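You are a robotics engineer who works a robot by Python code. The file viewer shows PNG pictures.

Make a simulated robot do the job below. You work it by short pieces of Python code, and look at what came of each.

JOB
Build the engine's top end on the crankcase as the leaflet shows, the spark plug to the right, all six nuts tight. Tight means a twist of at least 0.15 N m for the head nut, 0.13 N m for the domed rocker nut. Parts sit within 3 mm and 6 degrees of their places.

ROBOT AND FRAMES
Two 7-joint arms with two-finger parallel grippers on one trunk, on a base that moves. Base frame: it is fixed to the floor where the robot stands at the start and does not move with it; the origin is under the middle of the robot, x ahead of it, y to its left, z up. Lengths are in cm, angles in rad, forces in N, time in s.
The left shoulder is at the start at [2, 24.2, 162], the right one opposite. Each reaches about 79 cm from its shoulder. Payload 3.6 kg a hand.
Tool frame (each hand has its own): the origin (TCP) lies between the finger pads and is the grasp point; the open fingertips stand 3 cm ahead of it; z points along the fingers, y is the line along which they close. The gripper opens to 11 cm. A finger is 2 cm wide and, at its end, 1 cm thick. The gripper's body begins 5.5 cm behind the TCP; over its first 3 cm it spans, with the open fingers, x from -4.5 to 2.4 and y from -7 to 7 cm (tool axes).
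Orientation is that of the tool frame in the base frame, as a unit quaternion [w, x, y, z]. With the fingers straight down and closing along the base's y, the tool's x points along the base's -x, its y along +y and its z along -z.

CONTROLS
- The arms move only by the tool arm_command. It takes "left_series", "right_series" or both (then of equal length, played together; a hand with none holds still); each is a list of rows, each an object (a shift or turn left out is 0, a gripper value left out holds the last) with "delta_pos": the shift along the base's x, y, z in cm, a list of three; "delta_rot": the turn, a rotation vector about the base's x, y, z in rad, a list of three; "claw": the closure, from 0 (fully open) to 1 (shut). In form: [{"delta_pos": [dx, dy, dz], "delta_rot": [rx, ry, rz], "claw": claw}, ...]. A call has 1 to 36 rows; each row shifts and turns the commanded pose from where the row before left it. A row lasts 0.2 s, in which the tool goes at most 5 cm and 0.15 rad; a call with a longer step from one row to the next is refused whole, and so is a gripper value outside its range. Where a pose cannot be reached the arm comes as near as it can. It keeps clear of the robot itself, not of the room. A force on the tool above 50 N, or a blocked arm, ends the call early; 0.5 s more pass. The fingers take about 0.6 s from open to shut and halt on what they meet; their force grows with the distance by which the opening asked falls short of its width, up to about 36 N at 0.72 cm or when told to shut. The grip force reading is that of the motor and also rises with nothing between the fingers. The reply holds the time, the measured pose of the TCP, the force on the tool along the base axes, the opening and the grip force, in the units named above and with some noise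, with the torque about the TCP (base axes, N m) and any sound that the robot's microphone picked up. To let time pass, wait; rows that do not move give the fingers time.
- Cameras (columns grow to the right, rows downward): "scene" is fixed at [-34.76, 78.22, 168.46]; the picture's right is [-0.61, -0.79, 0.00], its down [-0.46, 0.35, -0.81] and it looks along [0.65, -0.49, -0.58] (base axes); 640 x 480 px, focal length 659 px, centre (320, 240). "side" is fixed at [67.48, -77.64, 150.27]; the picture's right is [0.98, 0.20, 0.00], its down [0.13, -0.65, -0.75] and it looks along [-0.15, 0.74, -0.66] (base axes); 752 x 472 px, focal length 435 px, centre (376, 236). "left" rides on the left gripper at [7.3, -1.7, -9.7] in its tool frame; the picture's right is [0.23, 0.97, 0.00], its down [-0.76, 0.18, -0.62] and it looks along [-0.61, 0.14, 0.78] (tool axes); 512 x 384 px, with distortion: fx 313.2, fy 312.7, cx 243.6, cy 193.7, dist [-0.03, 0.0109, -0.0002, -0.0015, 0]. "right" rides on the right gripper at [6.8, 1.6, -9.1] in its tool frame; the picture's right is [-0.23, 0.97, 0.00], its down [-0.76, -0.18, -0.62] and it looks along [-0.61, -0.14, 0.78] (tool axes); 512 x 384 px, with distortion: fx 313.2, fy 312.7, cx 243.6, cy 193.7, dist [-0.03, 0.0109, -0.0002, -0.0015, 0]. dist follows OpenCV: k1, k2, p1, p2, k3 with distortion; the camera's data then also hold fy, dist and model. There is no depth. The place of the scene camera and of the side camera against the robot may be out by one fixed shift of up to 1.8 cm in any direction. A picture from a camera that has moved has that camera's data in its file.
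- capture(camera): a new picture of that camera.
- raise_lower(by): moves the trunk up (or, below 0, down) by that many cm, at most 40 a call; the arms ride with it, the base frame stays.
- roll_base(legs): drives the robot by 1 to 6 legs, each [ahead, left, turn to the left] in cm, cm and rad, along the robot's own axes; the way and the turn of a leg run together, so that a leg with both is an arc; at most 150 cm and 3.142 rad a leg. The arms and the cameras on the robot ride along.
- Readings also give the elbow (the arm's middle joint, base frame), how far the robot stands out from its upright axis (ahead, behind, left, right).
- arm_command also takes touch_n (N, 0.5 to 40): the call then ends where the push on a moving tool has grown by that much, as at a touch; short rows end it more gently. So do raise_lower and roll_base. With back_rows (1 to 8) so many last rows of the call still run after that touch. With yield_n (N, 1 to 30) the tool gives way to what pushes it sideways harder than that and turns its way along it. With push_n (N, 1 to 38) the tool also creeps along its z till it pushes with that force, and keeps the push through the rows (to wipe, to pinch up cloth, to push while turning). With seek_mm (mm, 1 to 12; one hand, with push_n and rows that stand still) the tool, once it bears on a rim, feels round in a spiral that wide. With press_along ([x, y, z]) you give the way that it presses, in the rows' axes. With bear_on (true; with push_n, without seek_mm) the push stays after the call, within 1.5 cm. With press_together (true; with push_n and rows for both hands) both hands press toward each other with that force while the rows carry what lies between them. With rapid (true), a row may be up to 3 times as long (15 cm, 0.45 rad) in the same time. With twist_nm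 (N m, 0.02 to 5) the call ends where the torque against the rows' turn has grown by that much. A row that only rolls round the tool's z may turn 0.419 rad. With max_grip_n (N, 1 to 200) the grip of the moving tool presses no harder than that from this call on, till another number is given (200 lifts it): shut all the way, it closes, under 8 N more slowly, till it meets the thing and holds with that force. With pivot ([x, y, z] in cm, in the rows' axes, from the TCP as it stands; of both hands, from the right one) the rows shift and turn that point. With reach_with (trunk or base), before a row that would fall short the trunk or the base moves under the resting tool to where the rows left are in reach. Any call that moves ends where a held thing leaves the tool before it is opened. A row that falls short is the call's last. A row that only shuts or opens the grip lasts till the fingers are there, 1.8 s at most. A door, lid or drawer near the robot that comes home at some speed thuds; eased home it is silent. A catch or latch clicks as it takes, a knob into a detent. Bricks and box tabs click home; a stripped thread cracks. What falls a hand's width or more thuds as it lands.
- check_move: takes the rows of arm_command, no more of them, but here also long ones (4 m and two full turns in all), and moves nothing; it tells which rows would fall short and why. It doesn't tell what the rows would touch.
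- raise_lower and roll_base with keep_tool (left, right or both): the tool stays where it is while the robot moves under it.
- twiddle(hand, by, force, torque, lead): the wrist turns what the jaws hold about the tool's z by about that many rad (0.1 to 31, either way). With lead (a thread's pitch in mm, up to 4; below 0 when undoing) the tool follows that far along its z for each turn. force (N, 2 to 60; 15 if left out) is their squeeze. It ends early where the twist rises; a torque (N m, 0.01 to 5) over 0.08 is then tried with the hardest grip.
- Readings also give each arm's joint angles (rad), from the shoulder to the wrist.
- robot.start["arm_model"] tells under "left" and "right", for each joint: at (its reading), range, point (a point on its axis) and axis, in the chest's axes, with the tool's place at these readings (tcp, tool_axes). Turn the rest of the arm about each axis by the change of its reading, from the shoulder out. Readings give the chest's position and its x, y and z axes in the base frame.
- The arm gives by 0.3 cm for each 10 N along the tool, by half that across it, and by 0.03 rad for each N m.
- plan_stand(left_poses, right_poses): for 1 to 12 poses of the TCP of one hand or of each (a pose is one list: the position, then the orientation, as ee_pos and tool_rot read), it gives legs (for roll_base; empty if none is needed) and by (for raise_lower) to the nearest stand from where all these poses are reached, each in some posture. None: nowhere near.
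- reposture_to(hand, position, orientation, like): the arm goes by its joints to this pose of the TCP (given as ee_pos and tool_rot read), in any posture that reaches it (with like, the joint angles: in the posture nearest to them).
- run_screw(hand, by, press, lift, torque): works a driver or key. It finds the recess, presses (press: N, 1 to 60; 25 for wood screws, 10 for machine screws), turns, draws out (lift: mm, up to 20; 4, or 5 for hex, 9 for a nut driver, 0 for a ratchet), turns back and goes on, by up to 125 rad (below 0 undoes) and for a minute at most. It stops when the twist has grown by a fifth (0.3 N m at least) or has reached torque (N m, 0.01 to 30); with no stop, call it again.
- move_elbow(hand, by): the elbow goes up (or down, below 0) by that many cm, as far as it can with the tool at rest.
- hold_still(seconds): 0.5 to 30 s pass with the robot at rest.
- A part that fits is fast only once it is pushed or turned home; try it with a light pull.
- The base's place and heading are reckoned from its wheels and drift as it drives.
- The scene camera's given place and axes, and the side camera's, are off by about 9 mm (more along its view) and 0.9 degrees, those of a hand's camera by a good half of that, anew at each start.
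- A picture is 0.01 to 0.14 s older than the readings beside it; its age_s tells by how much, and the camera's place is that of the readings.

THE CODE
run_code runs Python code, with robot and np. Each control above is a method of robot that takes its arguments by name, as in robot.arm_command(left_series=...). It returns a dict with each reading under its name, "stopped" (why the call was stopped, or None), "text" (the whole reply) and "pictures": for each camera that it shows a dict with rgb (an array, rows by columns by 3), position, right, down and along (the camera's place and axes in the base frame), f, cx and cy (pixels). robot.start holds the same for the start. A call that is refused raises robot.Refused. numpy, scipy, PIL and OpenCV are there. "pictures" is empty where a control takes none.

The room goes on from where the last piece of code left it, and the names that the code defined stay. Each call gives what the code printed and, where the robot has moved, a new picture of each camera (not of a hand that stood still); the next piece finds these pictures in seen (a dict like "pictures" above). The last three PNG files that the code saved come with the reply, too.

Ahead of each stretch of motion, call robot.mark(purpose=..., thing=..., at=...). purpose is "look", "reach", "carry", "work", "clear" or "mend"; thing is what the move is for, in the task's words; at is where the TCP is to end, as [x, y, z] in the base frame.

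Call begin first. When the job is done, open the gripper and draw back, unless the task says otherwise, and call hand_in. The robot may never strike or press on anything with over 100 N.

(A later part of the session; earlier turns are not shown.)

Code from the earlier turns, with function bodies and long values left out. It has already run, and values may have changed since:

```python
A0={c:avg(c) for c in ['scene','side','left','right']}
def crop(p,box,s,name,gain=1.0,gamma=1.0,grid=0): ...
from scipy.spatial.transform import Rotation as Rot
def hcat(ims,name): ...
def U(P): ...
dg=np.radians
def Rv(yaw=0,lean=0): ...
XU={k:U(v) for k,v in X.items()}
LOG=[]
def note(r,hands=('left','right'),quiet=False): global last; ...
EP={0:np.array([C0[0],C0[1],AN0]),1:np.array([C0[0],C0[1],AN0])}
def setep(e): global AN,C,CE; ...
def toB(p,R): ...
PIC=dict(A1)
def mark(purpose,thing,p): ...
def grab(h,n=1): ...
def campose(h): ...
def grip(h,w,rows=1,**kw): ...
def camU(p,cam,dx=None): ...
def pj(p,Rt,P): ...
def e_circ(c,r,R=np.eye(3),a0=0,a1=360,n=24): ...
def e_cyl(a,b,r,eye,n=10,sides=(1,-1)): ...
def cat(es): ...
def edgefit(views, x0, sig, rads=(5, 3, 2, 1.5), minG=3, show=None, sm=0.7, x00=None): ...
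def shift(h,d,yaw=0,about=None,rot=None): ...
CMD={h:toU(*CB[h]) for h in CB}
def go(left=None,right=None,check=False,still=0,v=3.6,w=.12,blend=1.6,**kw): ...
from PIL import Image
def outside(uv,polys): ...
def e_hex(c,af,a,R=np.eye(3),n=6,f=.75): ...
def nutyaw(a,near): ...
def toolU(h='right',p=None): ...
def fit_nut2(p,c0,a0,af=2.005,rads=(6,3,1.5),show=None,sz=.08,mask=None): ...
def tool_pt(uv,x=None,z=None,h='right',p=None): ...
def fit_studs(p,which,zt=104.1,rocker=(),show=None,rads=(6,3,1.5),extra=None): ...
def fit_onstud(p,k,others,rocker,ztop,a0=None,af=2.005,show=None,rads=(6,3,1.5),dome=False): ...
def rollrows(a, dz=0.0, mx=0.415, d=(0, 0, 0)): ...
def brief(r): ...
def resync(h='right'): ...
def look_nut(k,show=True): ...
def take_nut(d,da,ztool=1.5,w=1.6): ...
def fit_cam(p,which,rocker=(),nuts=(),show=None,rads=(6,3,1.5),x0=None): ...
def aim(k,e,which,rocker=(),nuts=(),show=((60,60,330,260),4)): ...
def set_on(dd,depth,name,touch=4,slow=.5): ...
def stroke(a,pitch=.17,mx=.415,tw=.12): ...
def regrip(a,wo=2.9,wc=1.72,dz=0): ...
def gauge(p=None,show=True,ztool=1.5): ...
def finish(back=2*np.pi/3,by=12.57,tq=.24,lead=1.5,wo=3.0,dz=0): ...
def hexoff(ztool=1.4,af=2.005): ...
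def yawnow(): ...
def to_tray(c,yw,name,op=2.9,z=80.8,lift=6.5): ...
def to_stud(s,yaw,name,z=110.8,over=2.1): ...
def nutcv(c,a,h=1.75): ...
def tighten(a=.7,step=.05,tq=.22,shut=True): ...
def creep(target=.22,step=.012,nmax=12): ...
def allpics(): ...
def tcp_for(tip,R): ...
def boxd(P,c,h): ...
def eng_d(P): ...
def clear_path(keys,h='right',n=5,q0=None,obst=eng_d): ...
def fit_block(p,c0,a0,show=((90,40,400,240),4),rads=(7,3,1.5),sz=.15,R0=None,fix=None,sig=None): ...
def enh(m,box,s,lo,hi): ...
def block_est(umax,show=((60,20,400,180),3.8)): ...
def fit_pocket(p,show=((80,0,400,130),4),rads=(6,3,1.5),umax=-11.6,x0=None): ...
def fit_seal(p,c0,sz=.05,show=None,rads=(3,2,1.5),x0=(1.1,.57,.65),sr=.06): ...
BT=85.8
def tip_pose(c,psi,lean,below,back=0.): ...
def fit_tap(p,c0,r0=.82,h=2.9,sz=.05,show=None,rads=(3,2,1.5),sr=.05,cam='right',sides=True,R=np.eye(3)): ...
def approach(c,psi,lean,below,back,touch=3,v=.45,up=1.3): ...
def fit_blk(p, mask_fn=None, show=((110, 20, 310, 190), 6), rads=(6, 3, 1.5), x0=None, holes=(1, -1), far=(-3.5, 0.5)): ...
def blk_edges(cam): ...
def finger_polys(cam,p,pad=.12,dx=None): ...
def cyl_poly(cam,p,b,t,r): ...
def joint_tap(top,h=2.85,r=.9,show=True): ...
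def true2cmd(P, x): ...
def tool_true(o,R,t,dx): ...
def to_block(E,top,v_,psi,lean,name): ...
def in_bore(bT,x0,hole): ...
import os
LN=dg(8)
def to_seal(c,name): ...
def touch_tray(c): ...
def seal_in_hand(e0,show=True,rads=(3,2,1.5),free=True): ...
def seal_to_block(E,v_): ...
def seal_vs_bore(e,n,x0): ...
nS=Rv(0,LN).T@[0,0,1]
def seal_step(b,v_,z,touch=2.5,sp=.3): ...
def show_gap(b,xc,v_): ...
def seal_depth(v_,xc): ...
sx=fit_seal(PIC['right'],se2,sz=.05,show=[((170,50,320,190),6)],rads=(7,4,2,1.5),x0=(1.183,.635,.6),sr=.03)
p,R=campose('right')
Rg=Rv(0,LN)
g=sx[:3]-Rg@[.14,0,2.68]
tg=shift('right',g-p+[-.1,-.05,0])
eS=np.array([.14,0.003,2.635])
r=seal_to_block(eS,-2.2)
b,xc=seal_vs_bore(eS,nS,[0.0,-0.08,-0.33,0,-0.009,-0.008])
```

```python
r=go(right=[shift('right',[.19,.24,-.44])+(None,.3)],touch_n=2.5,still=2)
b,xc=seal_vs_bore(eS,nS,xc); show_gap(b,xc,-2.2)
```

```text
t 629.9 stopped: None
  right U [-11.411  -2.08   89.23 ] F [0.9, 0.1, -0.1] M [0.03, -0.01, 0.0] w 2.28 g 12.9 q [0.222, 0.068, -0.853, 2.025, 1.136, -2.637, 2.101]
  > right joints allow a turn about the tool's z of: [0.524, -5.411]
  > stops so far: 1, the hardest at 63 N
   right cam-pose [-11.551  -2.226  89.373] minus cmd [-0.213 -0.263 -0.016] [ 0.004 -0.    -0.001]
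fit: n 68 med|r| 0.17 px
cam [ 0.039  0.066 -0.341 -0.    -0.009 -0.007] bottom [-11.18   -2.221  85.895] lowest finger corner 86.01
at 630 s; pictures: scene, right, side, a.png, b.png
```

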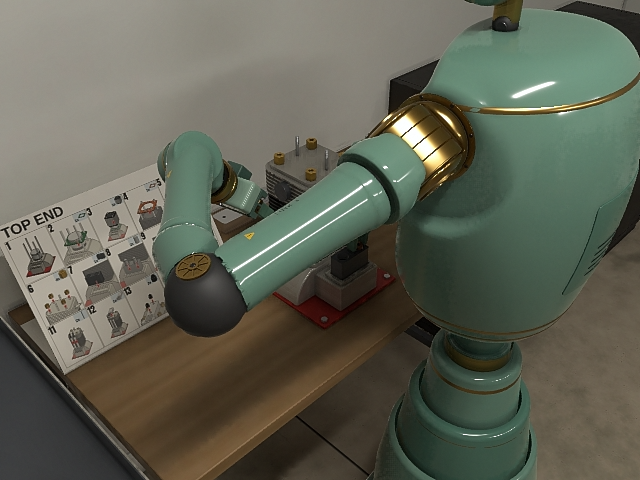

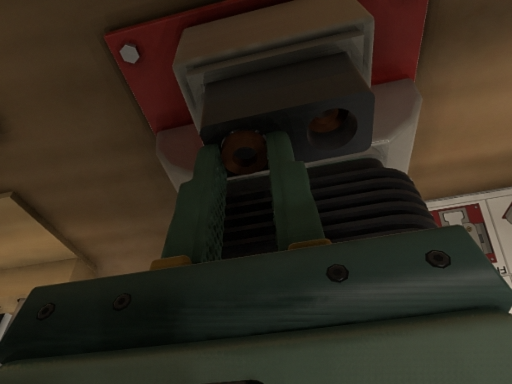

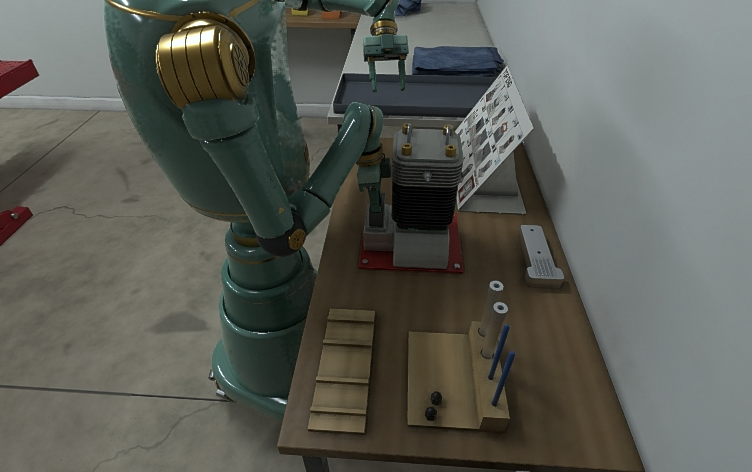

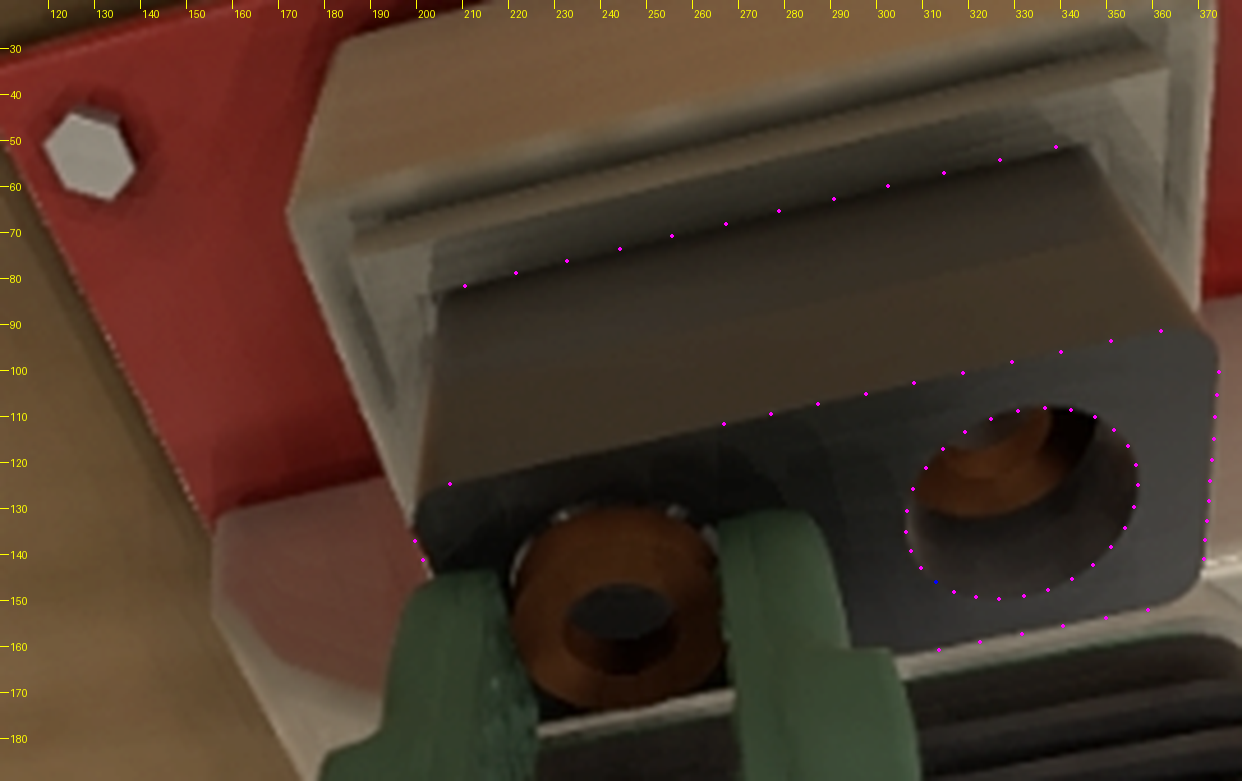

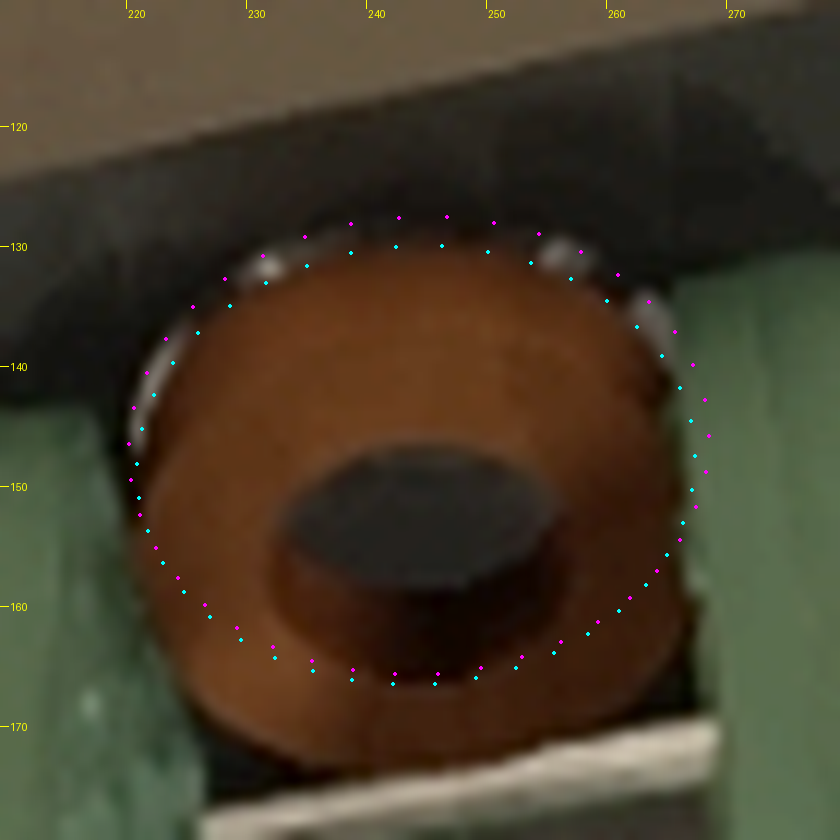

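```python
r=go(right=[shift('right',[0,.015,-.55])+(None,.06)],touch_n=1.8,still=2); brief(r)
b,xc=seal_vs_bore(eS,nS,xc); show_gap(b,xc,-2.2)
```

```text
t 631.9 stopped: stopped in row 7 (right hand): the force on the tool changed by as much as was asked; the commanded pose now lies on the row's line, as far along as the tool got
  right U [-11.525  -2.105  89.21 ] F [-0.1, -0.8, 2.1] M [0.0, 0.02, 0.03] w 2.28 g 14.0 q [0.227, 0.073, -0.86, 2.016, 1.126, -2.615, 2.093]
  > right joints allow a turn about the tool's z of: [0.524, -5.411]
  > stops so far: 1, the hardest at 63 N
  > stopped in row 7 (right hand): the force on the tool changed by as much as was asked; the commanded pose now lies on the row's line, as far along as the tool got
   right cam-pose [-11.471  -2.129  89.17 ] minus cmd [-0.133 -0.181  0.331] [ 0.001 -0.001 -0.001]
  cmd reset to [-11.338  -1.958  89.194]
t 631.9 stop stopped in row 7 (right hand): the force on the tool changed by as much as was asked; the commanded pose now lies on the row's line, as far along as the tool got U [-11.53  -2.11  89.21] F [-0.1, -0.8, 2.1] M [0.0, 0.02, 0.03] w 2.28 g 14.0 q [0.227, 0.073, -0.86, 2.016, 1.126, -2.615, 2.093] []
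fit: n 66 med|r| 0.17 px
cam [-0.03   0.06  -0.383 -0.001 -0.009 -0.008] bottom [-11.173  -2.149  85.648] lowest finger corner 85.76
at 632 s; pictures: scene, side, a.png, b.png
```

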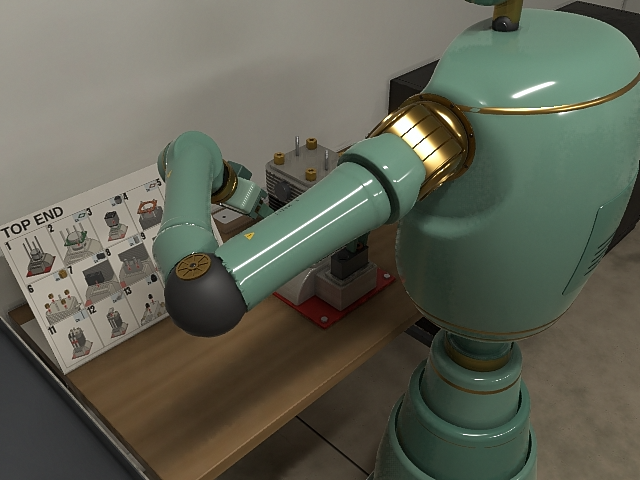

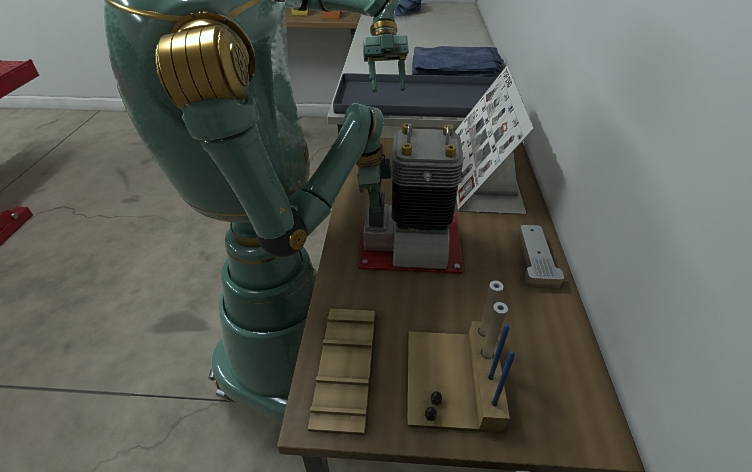

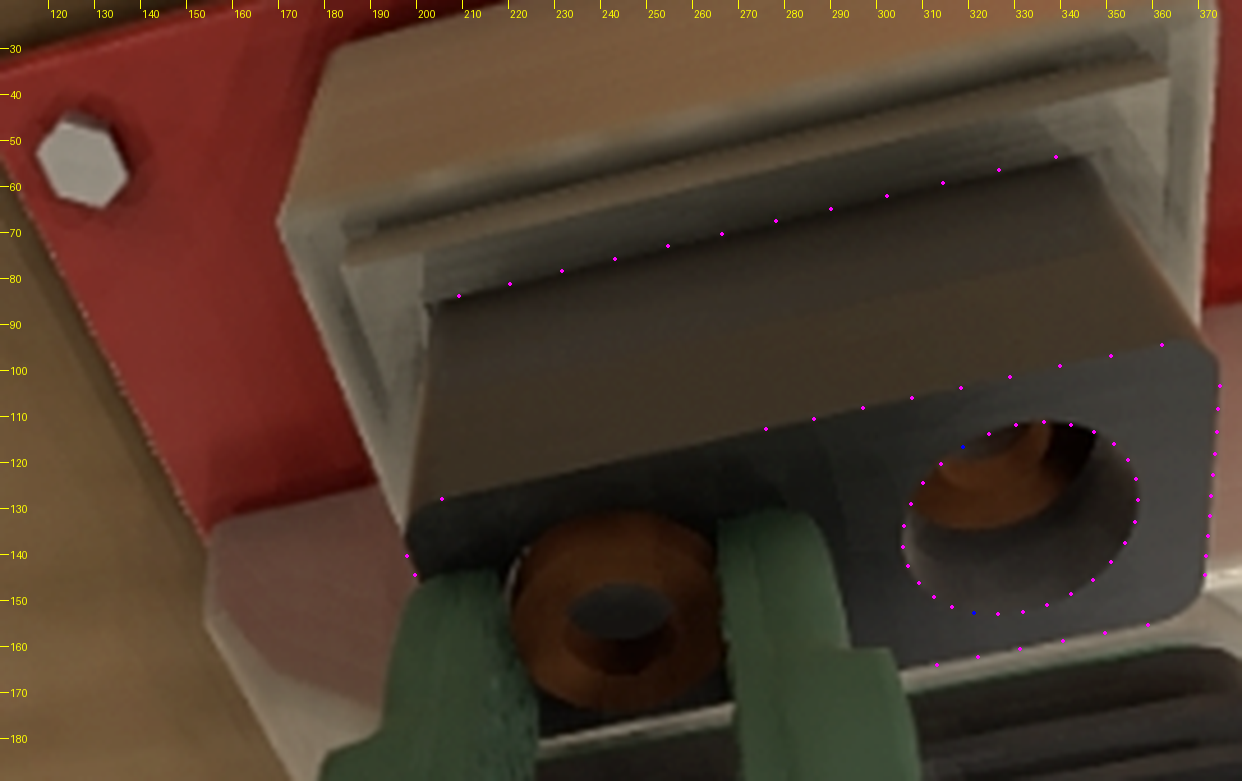

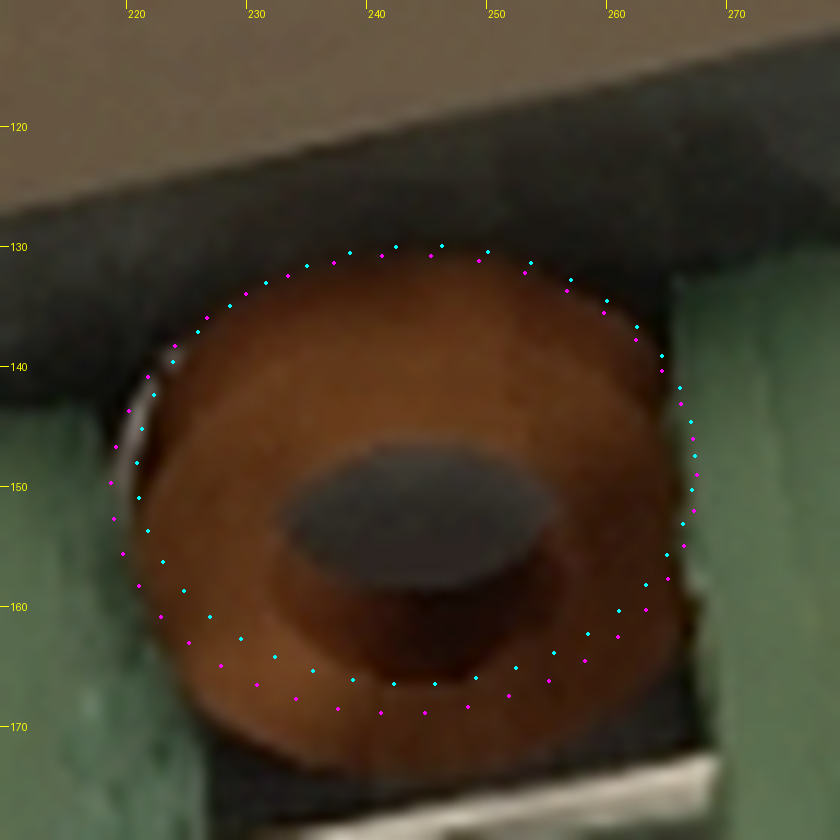

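```python
import glob
print([k for k in LOG[-1]] if isinstance(LOG[-1],dict) else type(LOG[-1]))
grab('right',40); a=PIC['right']['rgb'].astype(float)
red=a[...,0]-a[...,2]
np.set_printoptions(linewidth=200)
print(np.round(red[126:137,232:258:2]))
Rt=camU(PIC['right'],'right',xc)
print(np.round(pj(PIC['right'],Rt,e_circ(b,1.183,a0=150,a1=210,n=7)[0]),1).T)
print(np.round(pj(PIC['right'],Rt,e_circ([-11.2,-2.2,BT],1.233,a0=150,a1=210,n=7)[0]),1).T)
Image.fromarray(np.clip((red[115:185,210:280]+3)*6,0,255).astype(np.uint8)).resize((840,840),Image.BICUBIC).save('a.png')
```

```text
['stopped', 'text', 'time', 'left_ee_pos', 'left_tool_rot', 'left_force', 'left_moment', 'left_gripper_width', 'left_grasp_force', 'left_joint angles', 'left_elbow', 'right_ee_pos', 'right_tool_rot', 'right_force', 'right_moment', 'right_gripper_width', 'right_grasp_force', 'right_joint angles', 'right_elbow', "right joints allow a turn about the tool's z of", 'trunk travel left (down, up)', 'robot x, y, heading', 'stands out', 'chest position', 'chest axes', 'stops so far', 'stopped in row 7 (right hand)']
[[ 3.  4.  3.  3.  3.  3.  2.  3.  3.  3.  2.  2.  2.]
 [ 3.  3.  4.  3.  2.  3.  3.  3.  2.  2.  3.  2.  2.]
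 [ 3.  3.  3.  3.  2.  2.  3.  2.  3.  2.  2.  2.  2.]
 [ 3.  3.  3.  2.  3.  3.  3.  3.  3.  3.  3.  2.  2.]
 [ 3.  3.  3.  4.  4.  4.  4.  5.  5.  4.  3.  3.  1.]
 [ 3.  4.  5.  6.  6.  7.  9.  9.  9.  9.  6.  4.  2.]
 [ 5.  6.  8. 10. 10. 11. 13. 14. 14. 14. 10.  7.  4.]
 [ 7. 10. 11. 13. 13. 14. 16. 17. 18. 16. 14. 10.  7.]
 [11. 14. 14. 15. 16. 16. 17. 19. 19. 19. 16. 13. 12.]
 [14. 15. 17. 17. 18. 18. 19. 20. 21. 20. 18. 15. 14.]
 [17. 18. 19. 19. 19. 20. 20. 22. 22. 21. 19. 17. 16.]]
[[251.4 247.2 242.9 238.7 234.7 231.  227.7]
 [130.7 130.1 130.  130.6 131.8 133.5 135.7]]
[[250.7 246.3 241.8 237.4 233.1 229.2 225.8]
 [131.5 130.9 130.8 131.4 132.6 134.4 136.7]]
at 632 s; pictures: a.png
```

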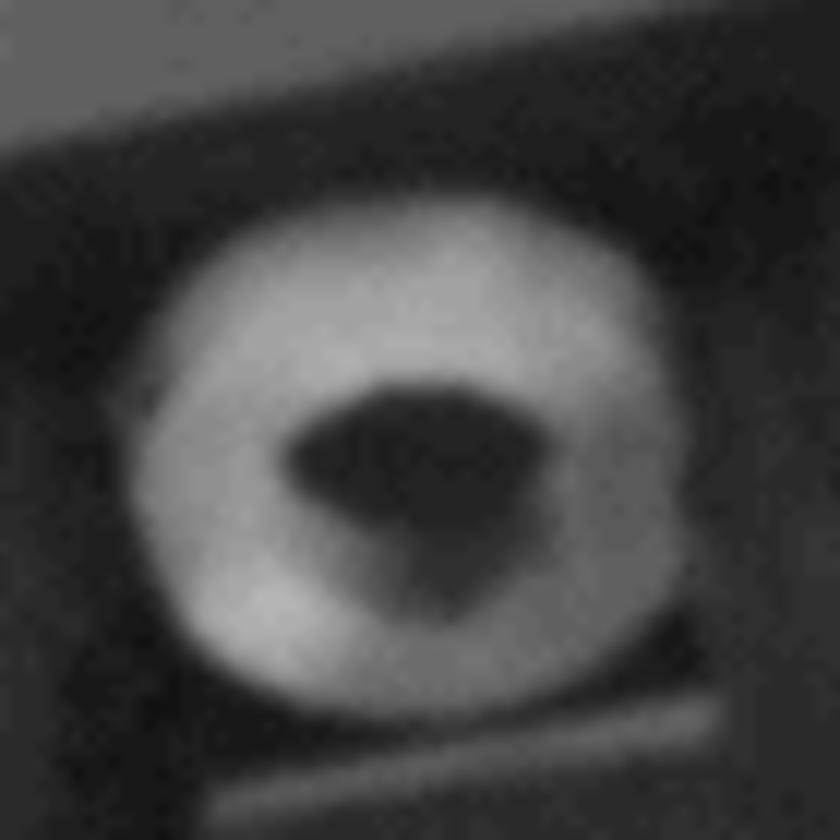

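```python
mark('clear','seal',CMD['right'][0])
r=grip('right',3.0,rows=3); brief(r)
seal_depth(-2.2,xc); grab('left',12)
hcat([crop(PIC['right'],(200,90,370,190),6,None,gain=2.6,gamma=.8),crop(PIC['left'],(150,10,230,80),8,None,gain=2)],'b.png')
```

```text
t 632.8 stopped: None
  right U [-11.557  -2.121  89.21 ] F [1.2, -0.2, 1.9] M [0.01, -0.03, 0.01] w 2.97 g 0.0 q [0.225, 0.073, -0.86, 2.018, 1.126, -2.616, 2.093]
  > right joints allow a turn about the tool's z of: [0.524, -5.411]
  > stops so far: 1, the hardest at 63 N
   right cam-pose [-11.502  -2.149  89.172] minus cmd [-0.164 -0.192 -0.022] [ 0.001 -0.001 -0.   ]
t 632.8 stop None U [-11.56  -2.12  89.21] F [1.2, -0.2, 1.9] M [0.01, -0.03, 0.01] w 2.97 g 0.0 q [0.225, 0.073, -0.86, 2.018, 1.126, -2.616, 2.093] []
fit: n 67 med|r| 0.18 px
cam [-0.027  0.091 -0.389 -0.001 -0.009 -0.008] bottom [-11.462  -2.147  88.87 ] lowest finger corner 85.75
fit: n 35 med|r| 0.11 px
seal top [-11.191  -2.157  84.427   0.015   0.021] [0.031 0.014 0.043 0.023 0.021]
at 633 s; pictures: scene, right, side, a.png, b.png
```

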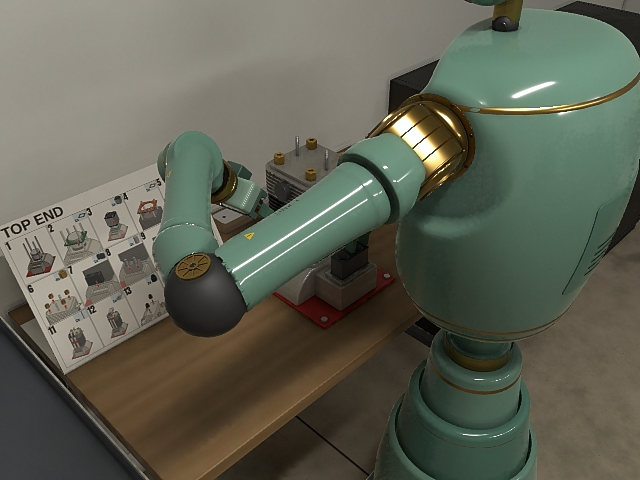

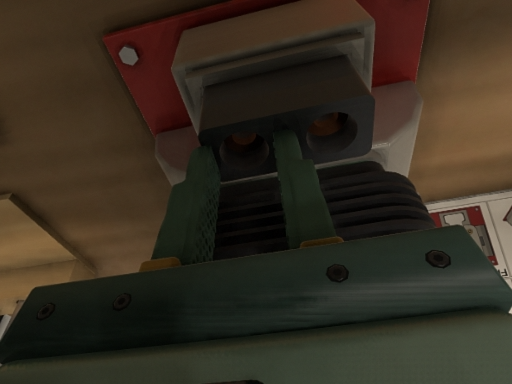

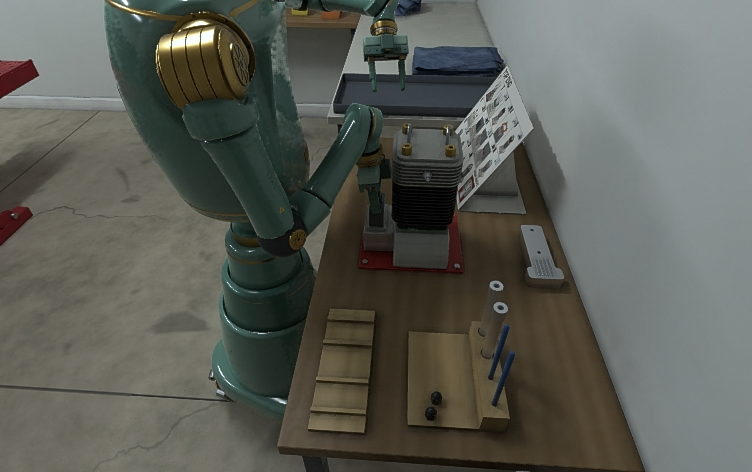

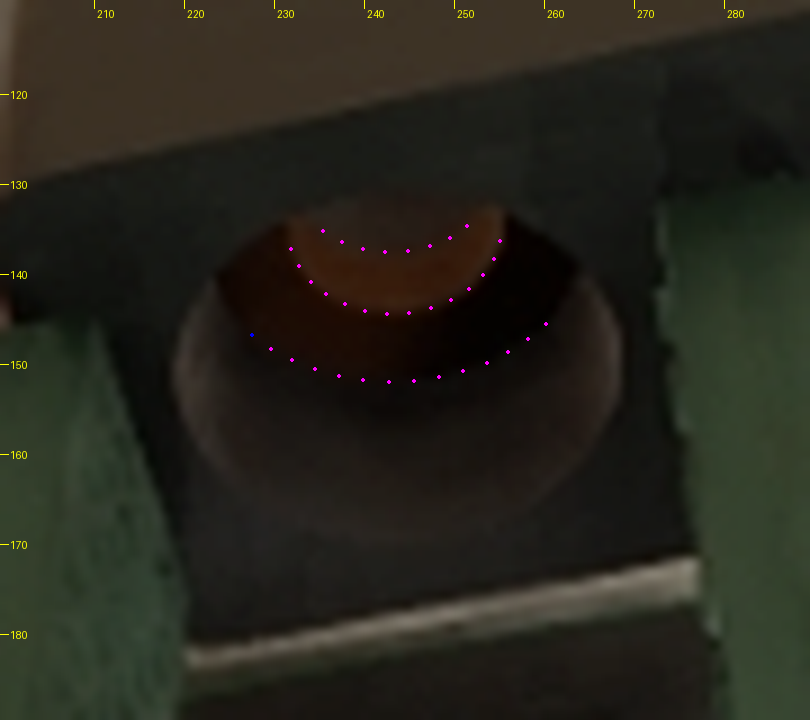

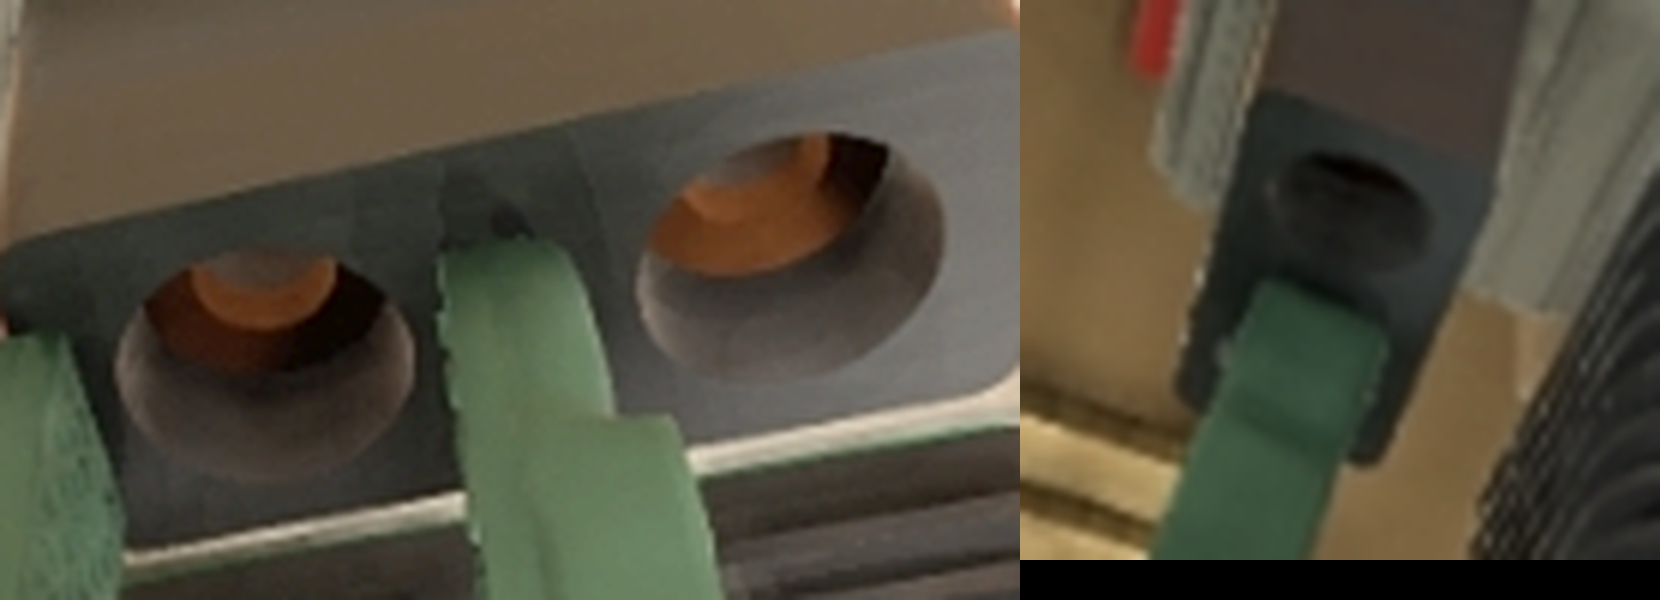

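```python
print(robot.start['chest position'], last['chest position'], last['trunk travel left (down, up)'], last['chest axes'])
def chk_long(keys,h='right'):
    p0,R0=CMD[h]; rows=[]; e=EP[CE]
    for k in keys:
        p1,R1=np.array(k[0],float),k[1]
        a,Ra=toB(p0,R0); b,Rb=toB(p1,R1)
        rows.append(dict(delta_pos=[float(x) for x in b-a],delta_rot=[float(x) for x in Rot.from_matrix(Rb@Ra.T).as_rotvec()])); p0,R0=p1,R1
    r=robot.check_move(**{h+'_series':rows}); print(r['text']); return r
V=Rv(0,0); p0,R0=CMD['right']
keys=[(p0+[-.1,0,1.8],R0),([-12,-5,91.5],Rv(0,dg(9))),([-10.5,-15,92],Rv(0,dg(8))),([0,-26,97],Rv(0,dg(4))),([12.28,-32.45,98],V),([12.28,-32.45,93.5],V),([12.28,-32.45,100],V),([-3,-26,105],V),([-11.2,-14,105],V),([-11.2,2.2,105],V),([-11.2,2.2,103],V)]
chk_long(keys); clear_path(keys)
print([ (j['range']) for j in robot.start['arm_model']['right']['joints']] if 'joints' in robot.start['arm_model']['right'] else robot.start['arm_model']['right'])
```

```text
[0.03, 0.02, 162.03] [22.44, -0.38, 127.88] [-39.3, 37.0] [[0.9618, 0.2626, -0.0774], [-0.2634, 0.9647, -0.0002], [0.0746, 0.0206, 0.997]]
every row is in reach
[-11.4  -2.   91. ] e 0.00 [ 0.12 -0.07 -0.74  2.05  1.08 -2.78  2.03] el [-31. -22.  97.] room fore/wrist/body/cam [ 4.1  3.2  0.2 10.3]
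[-12.   -5.   91.5] e 0.00 [ 0.02 -0.07 -0.66  2.16  1.   -2.78  1.89] el [-34. -22.  97.] room fore/wrist/body/cam [ 5.3  4.4  0.4 10.5]
[-10.5 -15.   92. ] e 0.00 [-0.11 -0.11 -0.27  2.33  1.   -2.78  1.48] el [-37. -23.  97.] room fore/wrist/body/cam [ 6.1  5.2  0.6 10.7]
[  0. -26.  97.] e 2.55 [ 0.31 -0.32  0.34  2.13  0.78 -2.78  0.81] el [-26. -16.  99.] room fore/wrist/body/cam [ 9.9  9.   2.8 11.3]
[ 12.3 -32.4  98. ] e 0.00 [ 0.83 -0.17  0.64  1.5   0.56 -2.71  0.6 ] el [-12. -20. 107.] room fore/wrist/body/cam [ 8.  15.   8.2 13.2]
[ 12.3 -32.4  93.5] e 0.00 [ 0.73 -0.1   0.55  1.44  0.58 -2.53  0.57] el [-13. -22. 104.] room fore/wrist/body/cam [ 9.9 20.8 16.  16.7]
[ 12.3 -32.4 100. ] e 0.00 [ 0.89 -0.2   0.68  1.53  0.54 -2.77  0.61] el [-11. -19. 108.] room fore/wrist/body/cam [ 9.  21.4 16.  17. ]
[ -3. -26. 105.] e 8.58 [ 0.23 -0.32  0.2   2.37  0.69 -2.78  0.79] el [-28. -16.  99.] room fore/wrist/body/cam [ 6.9 16.7 12.1 17.2]
[-11.2 -14.  105. ] e 9.27 [-0.09 -0.32 -0.4   2.43  0.59 -2.78  1.28] el [-37. -16.  98.] room fore/wrist/body/cam [11.8 10.9  6.7 15.5]
[-11.2   2.2 105. ] e 8.57 [ 0.06 -0.32 -0.72  2.22  0.84 -2.78  1.82] el [-34. -14.  99.] room fore/wrist/body/cam [11.8 10.9  4.7 13.9]
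[-11.2   2.2 103. ] e 7.42 [ 0.06 -0.32 -0.7   2.18  0.85 -2.78  1.82] el [-34. -14.  99.] room fore/wrist/body/cam [10.5  9.6  3.  12.7]
{'at': [-0.0007, 0.3817, -0.22934, 1.97257, 1.27322, -2.3651, 1.24791], 'range': [[-1.15192, 2.96706], [-0.40143, 2.56563], [-2.56563, 2.56563], [0.03491, 2.51327], [-2.86234, 2.86234], [-2.86234, 2.86234], [-3.00197, 3.00197]], 'point': [[1.95, -17.35, 0.03], [1.95, -24.15, 0.03], [1.95, -27.64, -8.66], [4.78, -35.16, -29.17], [14.15, -32.79, -29.14], [31.71, -26.13, -23.56], [31.71, -26.13, -29.06]], 'axis': [[0.0, -1.0, 0.0001], [-1.0, 0.0, 0.0003], [-0.0003, -0.3726, -0.928], [0.2275, -0.9037, 0.3628], [0.8964, 0.3399, 0.2846], [0.8211, -0.275, -0.5001], [0.0, -0.0002, -1.0]], 'slides': [False, False, False, False, False, False, False], 'tcp': [31.71, -26.14, -42.56], 'tool_axes': [[-1.0, 0.0001, 0.0], [0.0001, 1.0, -0.0002], [0.0, -0.0002, -1.0]]}
at 633 s; pictures: scene, side
```

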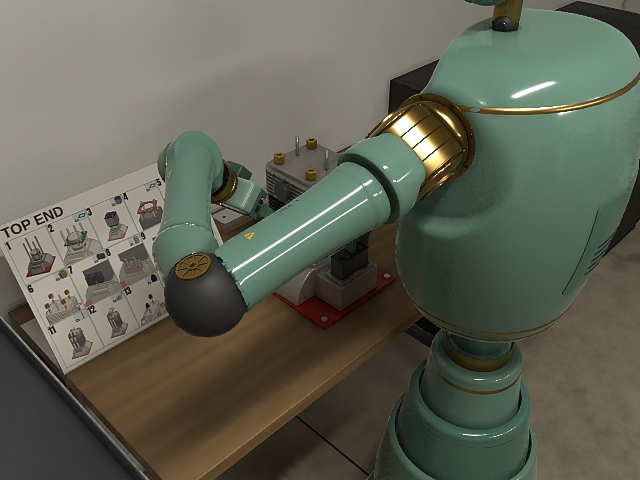

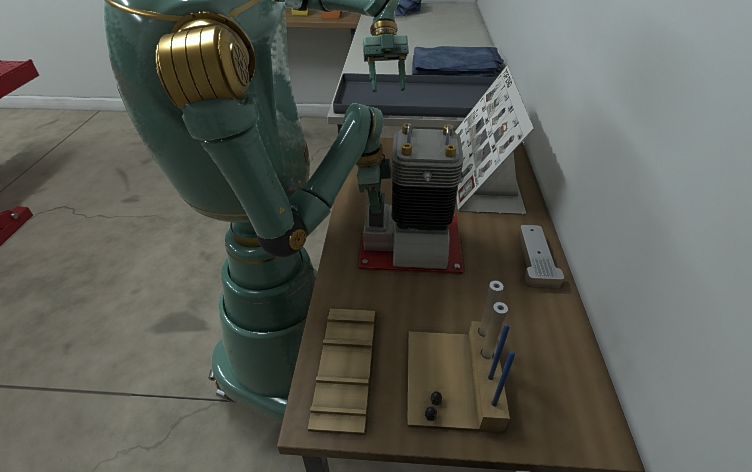

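```python
tu1=XU['tu1'].copy()
keys=[(p0+[-.15,0,1.7],R0,None,1.5),([-12.2,-6,91],Rv(0,dg(10)),3.6),([-11,-15,90.5],Rv(0,dg(9))),([-3,-27,92],Rv(0,dg(7))),([5,-32,97.5],Rv(0,dg(3))),([10.5,-32.45,98.3],V),([12.28,-32.45,97.6],V,None,1.6)]
clear_path(keys); r=go(right=keys,check=True)
if 'every row' in r['text']:
    mark('reach','pushrod tube',[12.28,-32.45,93.6]); r=go(right=keys,still=2,v=3.3); grab('right',12); brief(r); print(U(r['right_elbow']))
    crop(PIC['right'],(130,0,400,230),4,'a.png',1.4,.9,10)
```

```text
[-11.5  -2.   90.9] e 0.00 [ 0.14 -0.05 -0.75  2.05  1.11 -2.78  2.05] el [-30. -22.  97.] room fore/wrist/body/cam [ 4.1  3.2  0.2 10.3]
[-12.2  -6.   91. ] e 0.00 [ 0.08  0.07 -0.73  2.19  1.11 -2.76  2.03] el [-32. -26.  97.] room fore/wrist/body/cam [ 5.3  4.4  0.5 10.6]
[-11.  -15.   90.5] e 0.00 [ 0.02  0.32 -0.55  2.32  1.22 -2.6   1.87] el [-32. -34.  98.] room fore/wrist/body/cam [ 6.2  5.3  1.2 11.2]
[ -3. -27.  92.] e 0.00 [ 0.1   0.54 -0.17  2.17  1.48 -2.46  1.54] el [-28. -41. 101.] room fore/wrist/body/cam [ 9.3  8.4  3.6 12.4]
[  5.  -32.   97.5] e 0.00 [ 0.44  0.69 -0.22  1.89  1.84 -2.58  1.58] el [-20. -44. 106.] room fore/wrist/body/cam [15.2 14.3  8.6 14.5]
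[ 10.5 -32.4  98.3] e 0.00 [ 0.65  0.61 -0.28  1.6   1.84 -2.64  1.5 ] el [-15. -41. 107.] room fore/wrist/body/cam [21.5 20.6 13.3 17. ]
[ 12.3 -32.4  97.6] e 0.00 [ 0.68  0.55 -0.24  1.5   1.73 -2.62  1.4 ] el [-14. -39. 107.] room fore/wrist/body/cam [21.6 22.7 15.5 17.8]
16 rows: every row is in reach
t 636.9 stopped: None
  right U [ 12.106 -32.468  97.5  ] F [1.1, 0.8, -0.1] M [-0.01, 0.0, 0.01] w 3.56 g 0.2 q [0.717, 0.66, -0.389, 1.513, 1.751, -2.443, 1.363]
  > right joints allow a turn about the tool's z of: [1.745, -4.363]
  > stops so far: 1, the hardest at 63 N
   right cam-pose [ 12.191 -32.676  97.641] minus cmd [-0.089 -0.226  0.041] [ 0.003 -0.004 -0.001]
t 636.9 stop None U [ 12.11 -32.47  97.5 ] F [1.1, 0.8, -0.1] M [-0.01, 0.0, 0.01] w 3.56 g 0.2 q [0.717, 0.66, -0.389, 1.513, 1.751, -2.443, 1.363] []
[-14.413 -41.881 109.12 ]
at 637 s; pictures: scene, right, side, a.png
```

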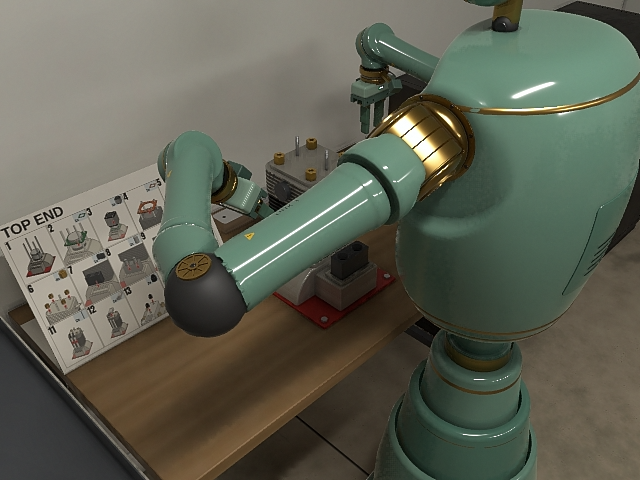

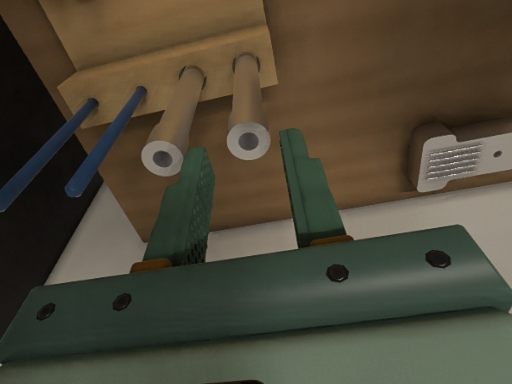

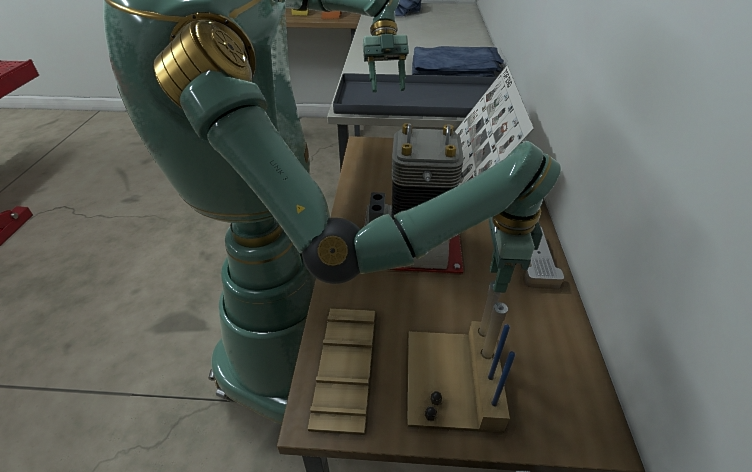

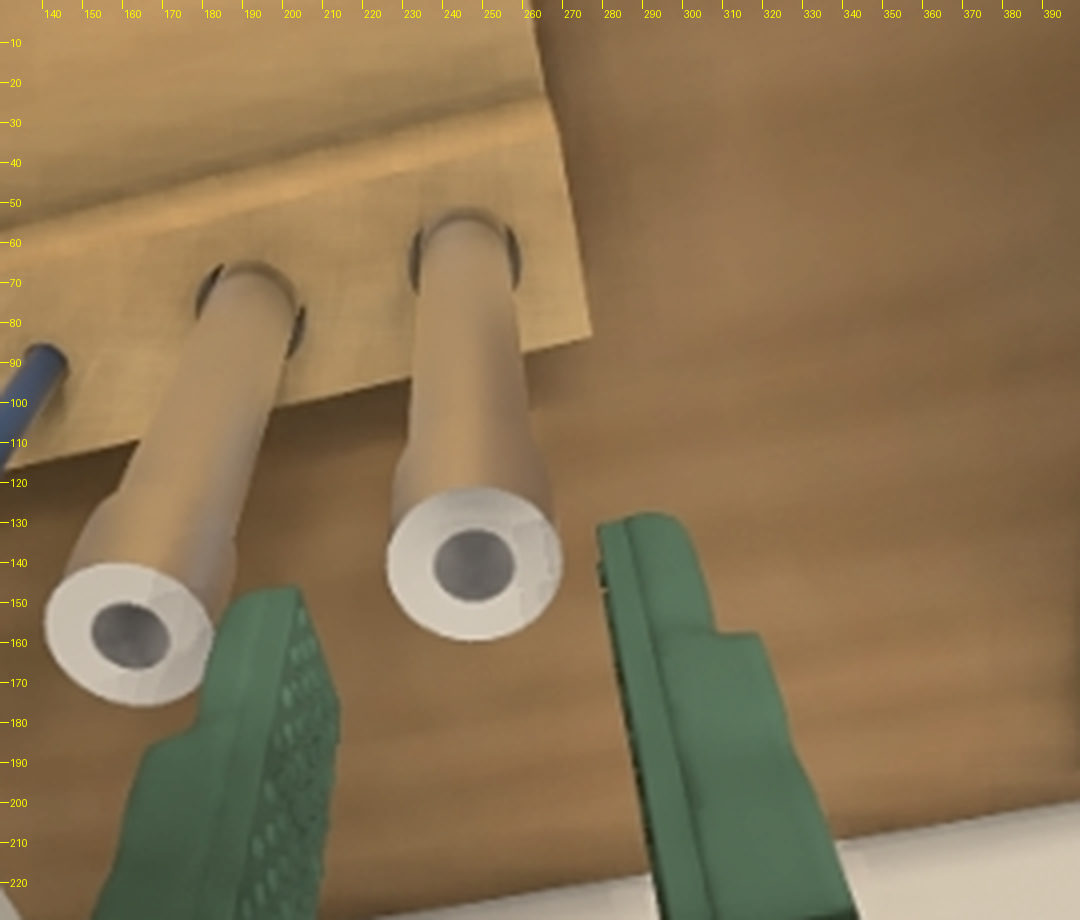

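```python
def tube_edges(x,eye,L=13.0,rc=1.2,ri=.55,rs=1.0,hc=2.,top=True):
    Q=Rot.from_rotvec([x[3],x[4],0]).as_matrix(); up=Q[:,2]; t=x[:3]
    es=([e_circ(t,rc,Q,n=28),e_circ(t,ri,Q,n=16)] if top else [])+e_cyl(t-up*.5,t-up*(hc-.2),rc,eye,n=5)+e_cyl(t-up*(hc+2.2),t-up*L,rs,eye,n=22)
    return es
def fit_tube_rack(c0,show=True,sz=.08):
    p=PIC['right']; Rt=camU(p,'right'); fp=finger_polys('right',p,.1)
    def full(x): return cat(tube_edges(x,Rt[1],12.8,x[5],x[6],x[7],2.))
    x0=np.r_[c0,0,0,1.2,.55,1.0]; m=outside(pj(p,Rt,full(x0)[0]),fp)
    f=lambda x:(Rt,)+tuple(a[m] for a in full(x))
    x,sd=edgefit([(p,f)],x0,[.3,.3,sz,.02,.02,.1,.1,.1],rads=(5,3,2,1.5),minG=1,show=[((130,30,300,190),5.5)] if show else None); print(x,sd); return x
t2=fit_tube_rack(XU['tu2'],False); t1=fit_tube_rack(XU['tu1'])
Rt=camU(PIC['right'],'right')
for c in (t1,t2):
    a=np.degrees(np.arctan2(Rt[1][1]-c[1],Rt[1][0]-c[0]))
    x,sd=edgefit([(PIC['right'],lambda x:(Rt,)+cat([e_circ([x[0],x[1],79.4],x[2],a0=a-105,a1=a+105,n=24)]))],[c[0],c[1],1.2],[.3,.3,.1],rads=(2,1.5,1),minG=1); print('hole',x)
```

```text
fit: n 87 med|r| 0.09 px
[ 12.372 -37.58   92.986  -0.005  -0.004   1.204   0.555   1.008] [0.044 0.035 0.079 0.007 0.009 0.009 0.007 0.011]
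fit: n 96 med|r| 0.10 px
[ 12.372 -32.526  92.953  -0.004  -0.011   1.199   0.557   1.027] [0.044 0.01  0.079 0.002 0.01  0.008 0.007 0.012]
fit: n 24 med|r| 0.15 px
hole [ 12.265 -32.419   1.136]
fit: n 22 med|r| 0.26 px
hole [ 12.291 -37.423   1.127]
at 637 s; pictures: a.png
```

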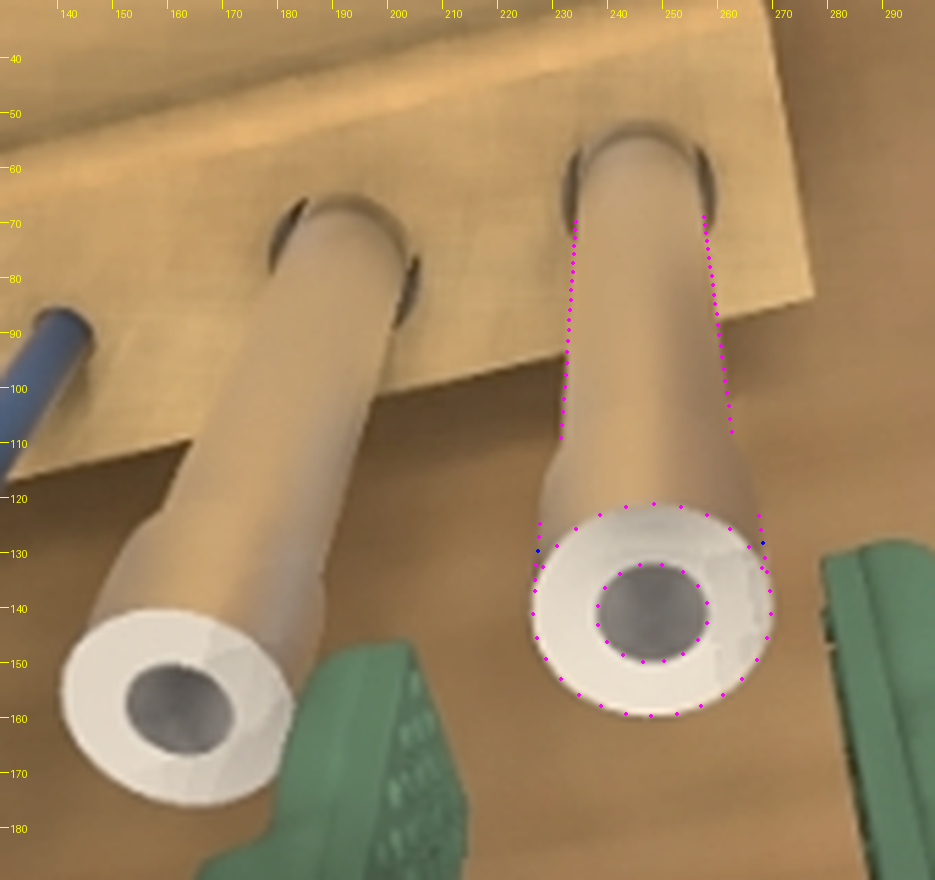

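```python
print(len(os.listdir('pics')),sorted(os.listdir('pics'))[:12])
def findpics(o,name,d=0):
    out=[]
    if isinstance(o,dict):
        if 'rgb' in o: return [(name,o)]
        if d<2:
            for k,v in list(o.items()): out+=findpics(v,name+'/'+str(k),d+1)
    elif isinstance(o,(list,tuple)) and d<2 and len(o)<60:
        for i,v in enumerate(o): out+=findpics(v,name+'/%d'%i,d+1)
    return out
ALLP=[]
for k,v in list(globals().items()):
    if k not in('ALLP','__builtins__'): ALLP+=findpics(v,k)
print([(n,p['rgb'].shape[1]) for n,p in ALLP])
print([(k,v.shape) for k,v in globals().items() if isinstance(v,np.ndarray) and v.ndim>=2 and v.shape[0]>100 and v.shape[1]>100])
```

```text
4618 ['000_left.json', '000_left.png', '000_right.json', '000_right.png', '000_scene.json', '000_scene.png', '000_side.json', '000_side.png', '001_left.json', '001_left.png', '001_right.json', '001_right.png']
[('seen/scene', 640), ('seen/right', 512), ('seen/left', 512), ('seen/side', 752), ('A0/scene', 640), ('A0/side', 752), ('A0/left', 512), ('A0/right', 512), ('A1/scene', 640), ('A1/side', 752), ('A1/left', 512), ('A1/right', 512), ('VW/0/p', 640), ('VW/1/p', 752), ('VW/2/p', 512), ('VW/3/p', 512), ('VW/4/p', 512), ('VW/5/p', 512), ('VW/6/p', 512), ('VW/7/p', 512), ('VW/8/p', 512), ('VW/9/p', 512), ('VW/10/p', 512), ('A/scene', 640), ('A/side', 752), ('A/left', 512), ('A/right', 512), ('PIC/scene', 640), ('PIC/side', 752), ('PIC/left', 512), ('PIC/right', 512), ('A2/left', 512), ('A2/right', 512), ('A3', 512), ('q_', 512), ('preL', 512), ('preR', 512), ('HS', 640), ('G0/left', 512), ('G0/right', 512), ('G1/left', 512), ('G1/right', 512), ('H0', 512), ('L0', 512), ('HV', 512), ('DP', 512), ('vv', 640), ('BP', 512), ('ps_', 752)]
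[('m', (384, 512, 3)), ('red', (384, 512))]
at 637 s; pictures: none, as the robot has not moved
```

```python
names=['A0/left','A1/left','A/left','A2/left','A3','preL','G0/left','G1/left','L0','G0/right','G1/right','BP']
dd_=dict(ALLP); sheet=Image.new('RGB',(4*384,3*288))
for i,n in enumerate(names): sheet.paste(Image.fromarray(dd_[n]['rgb']).resize((384,288)),((i%4)*384,(i//4)*288))
sheet.save('a.png')
crop(A0['scene'],(130,160,270,320),8,'b.png',gain=1.2)
```

```text
at 637 s; pictures: a.png, b.png
```

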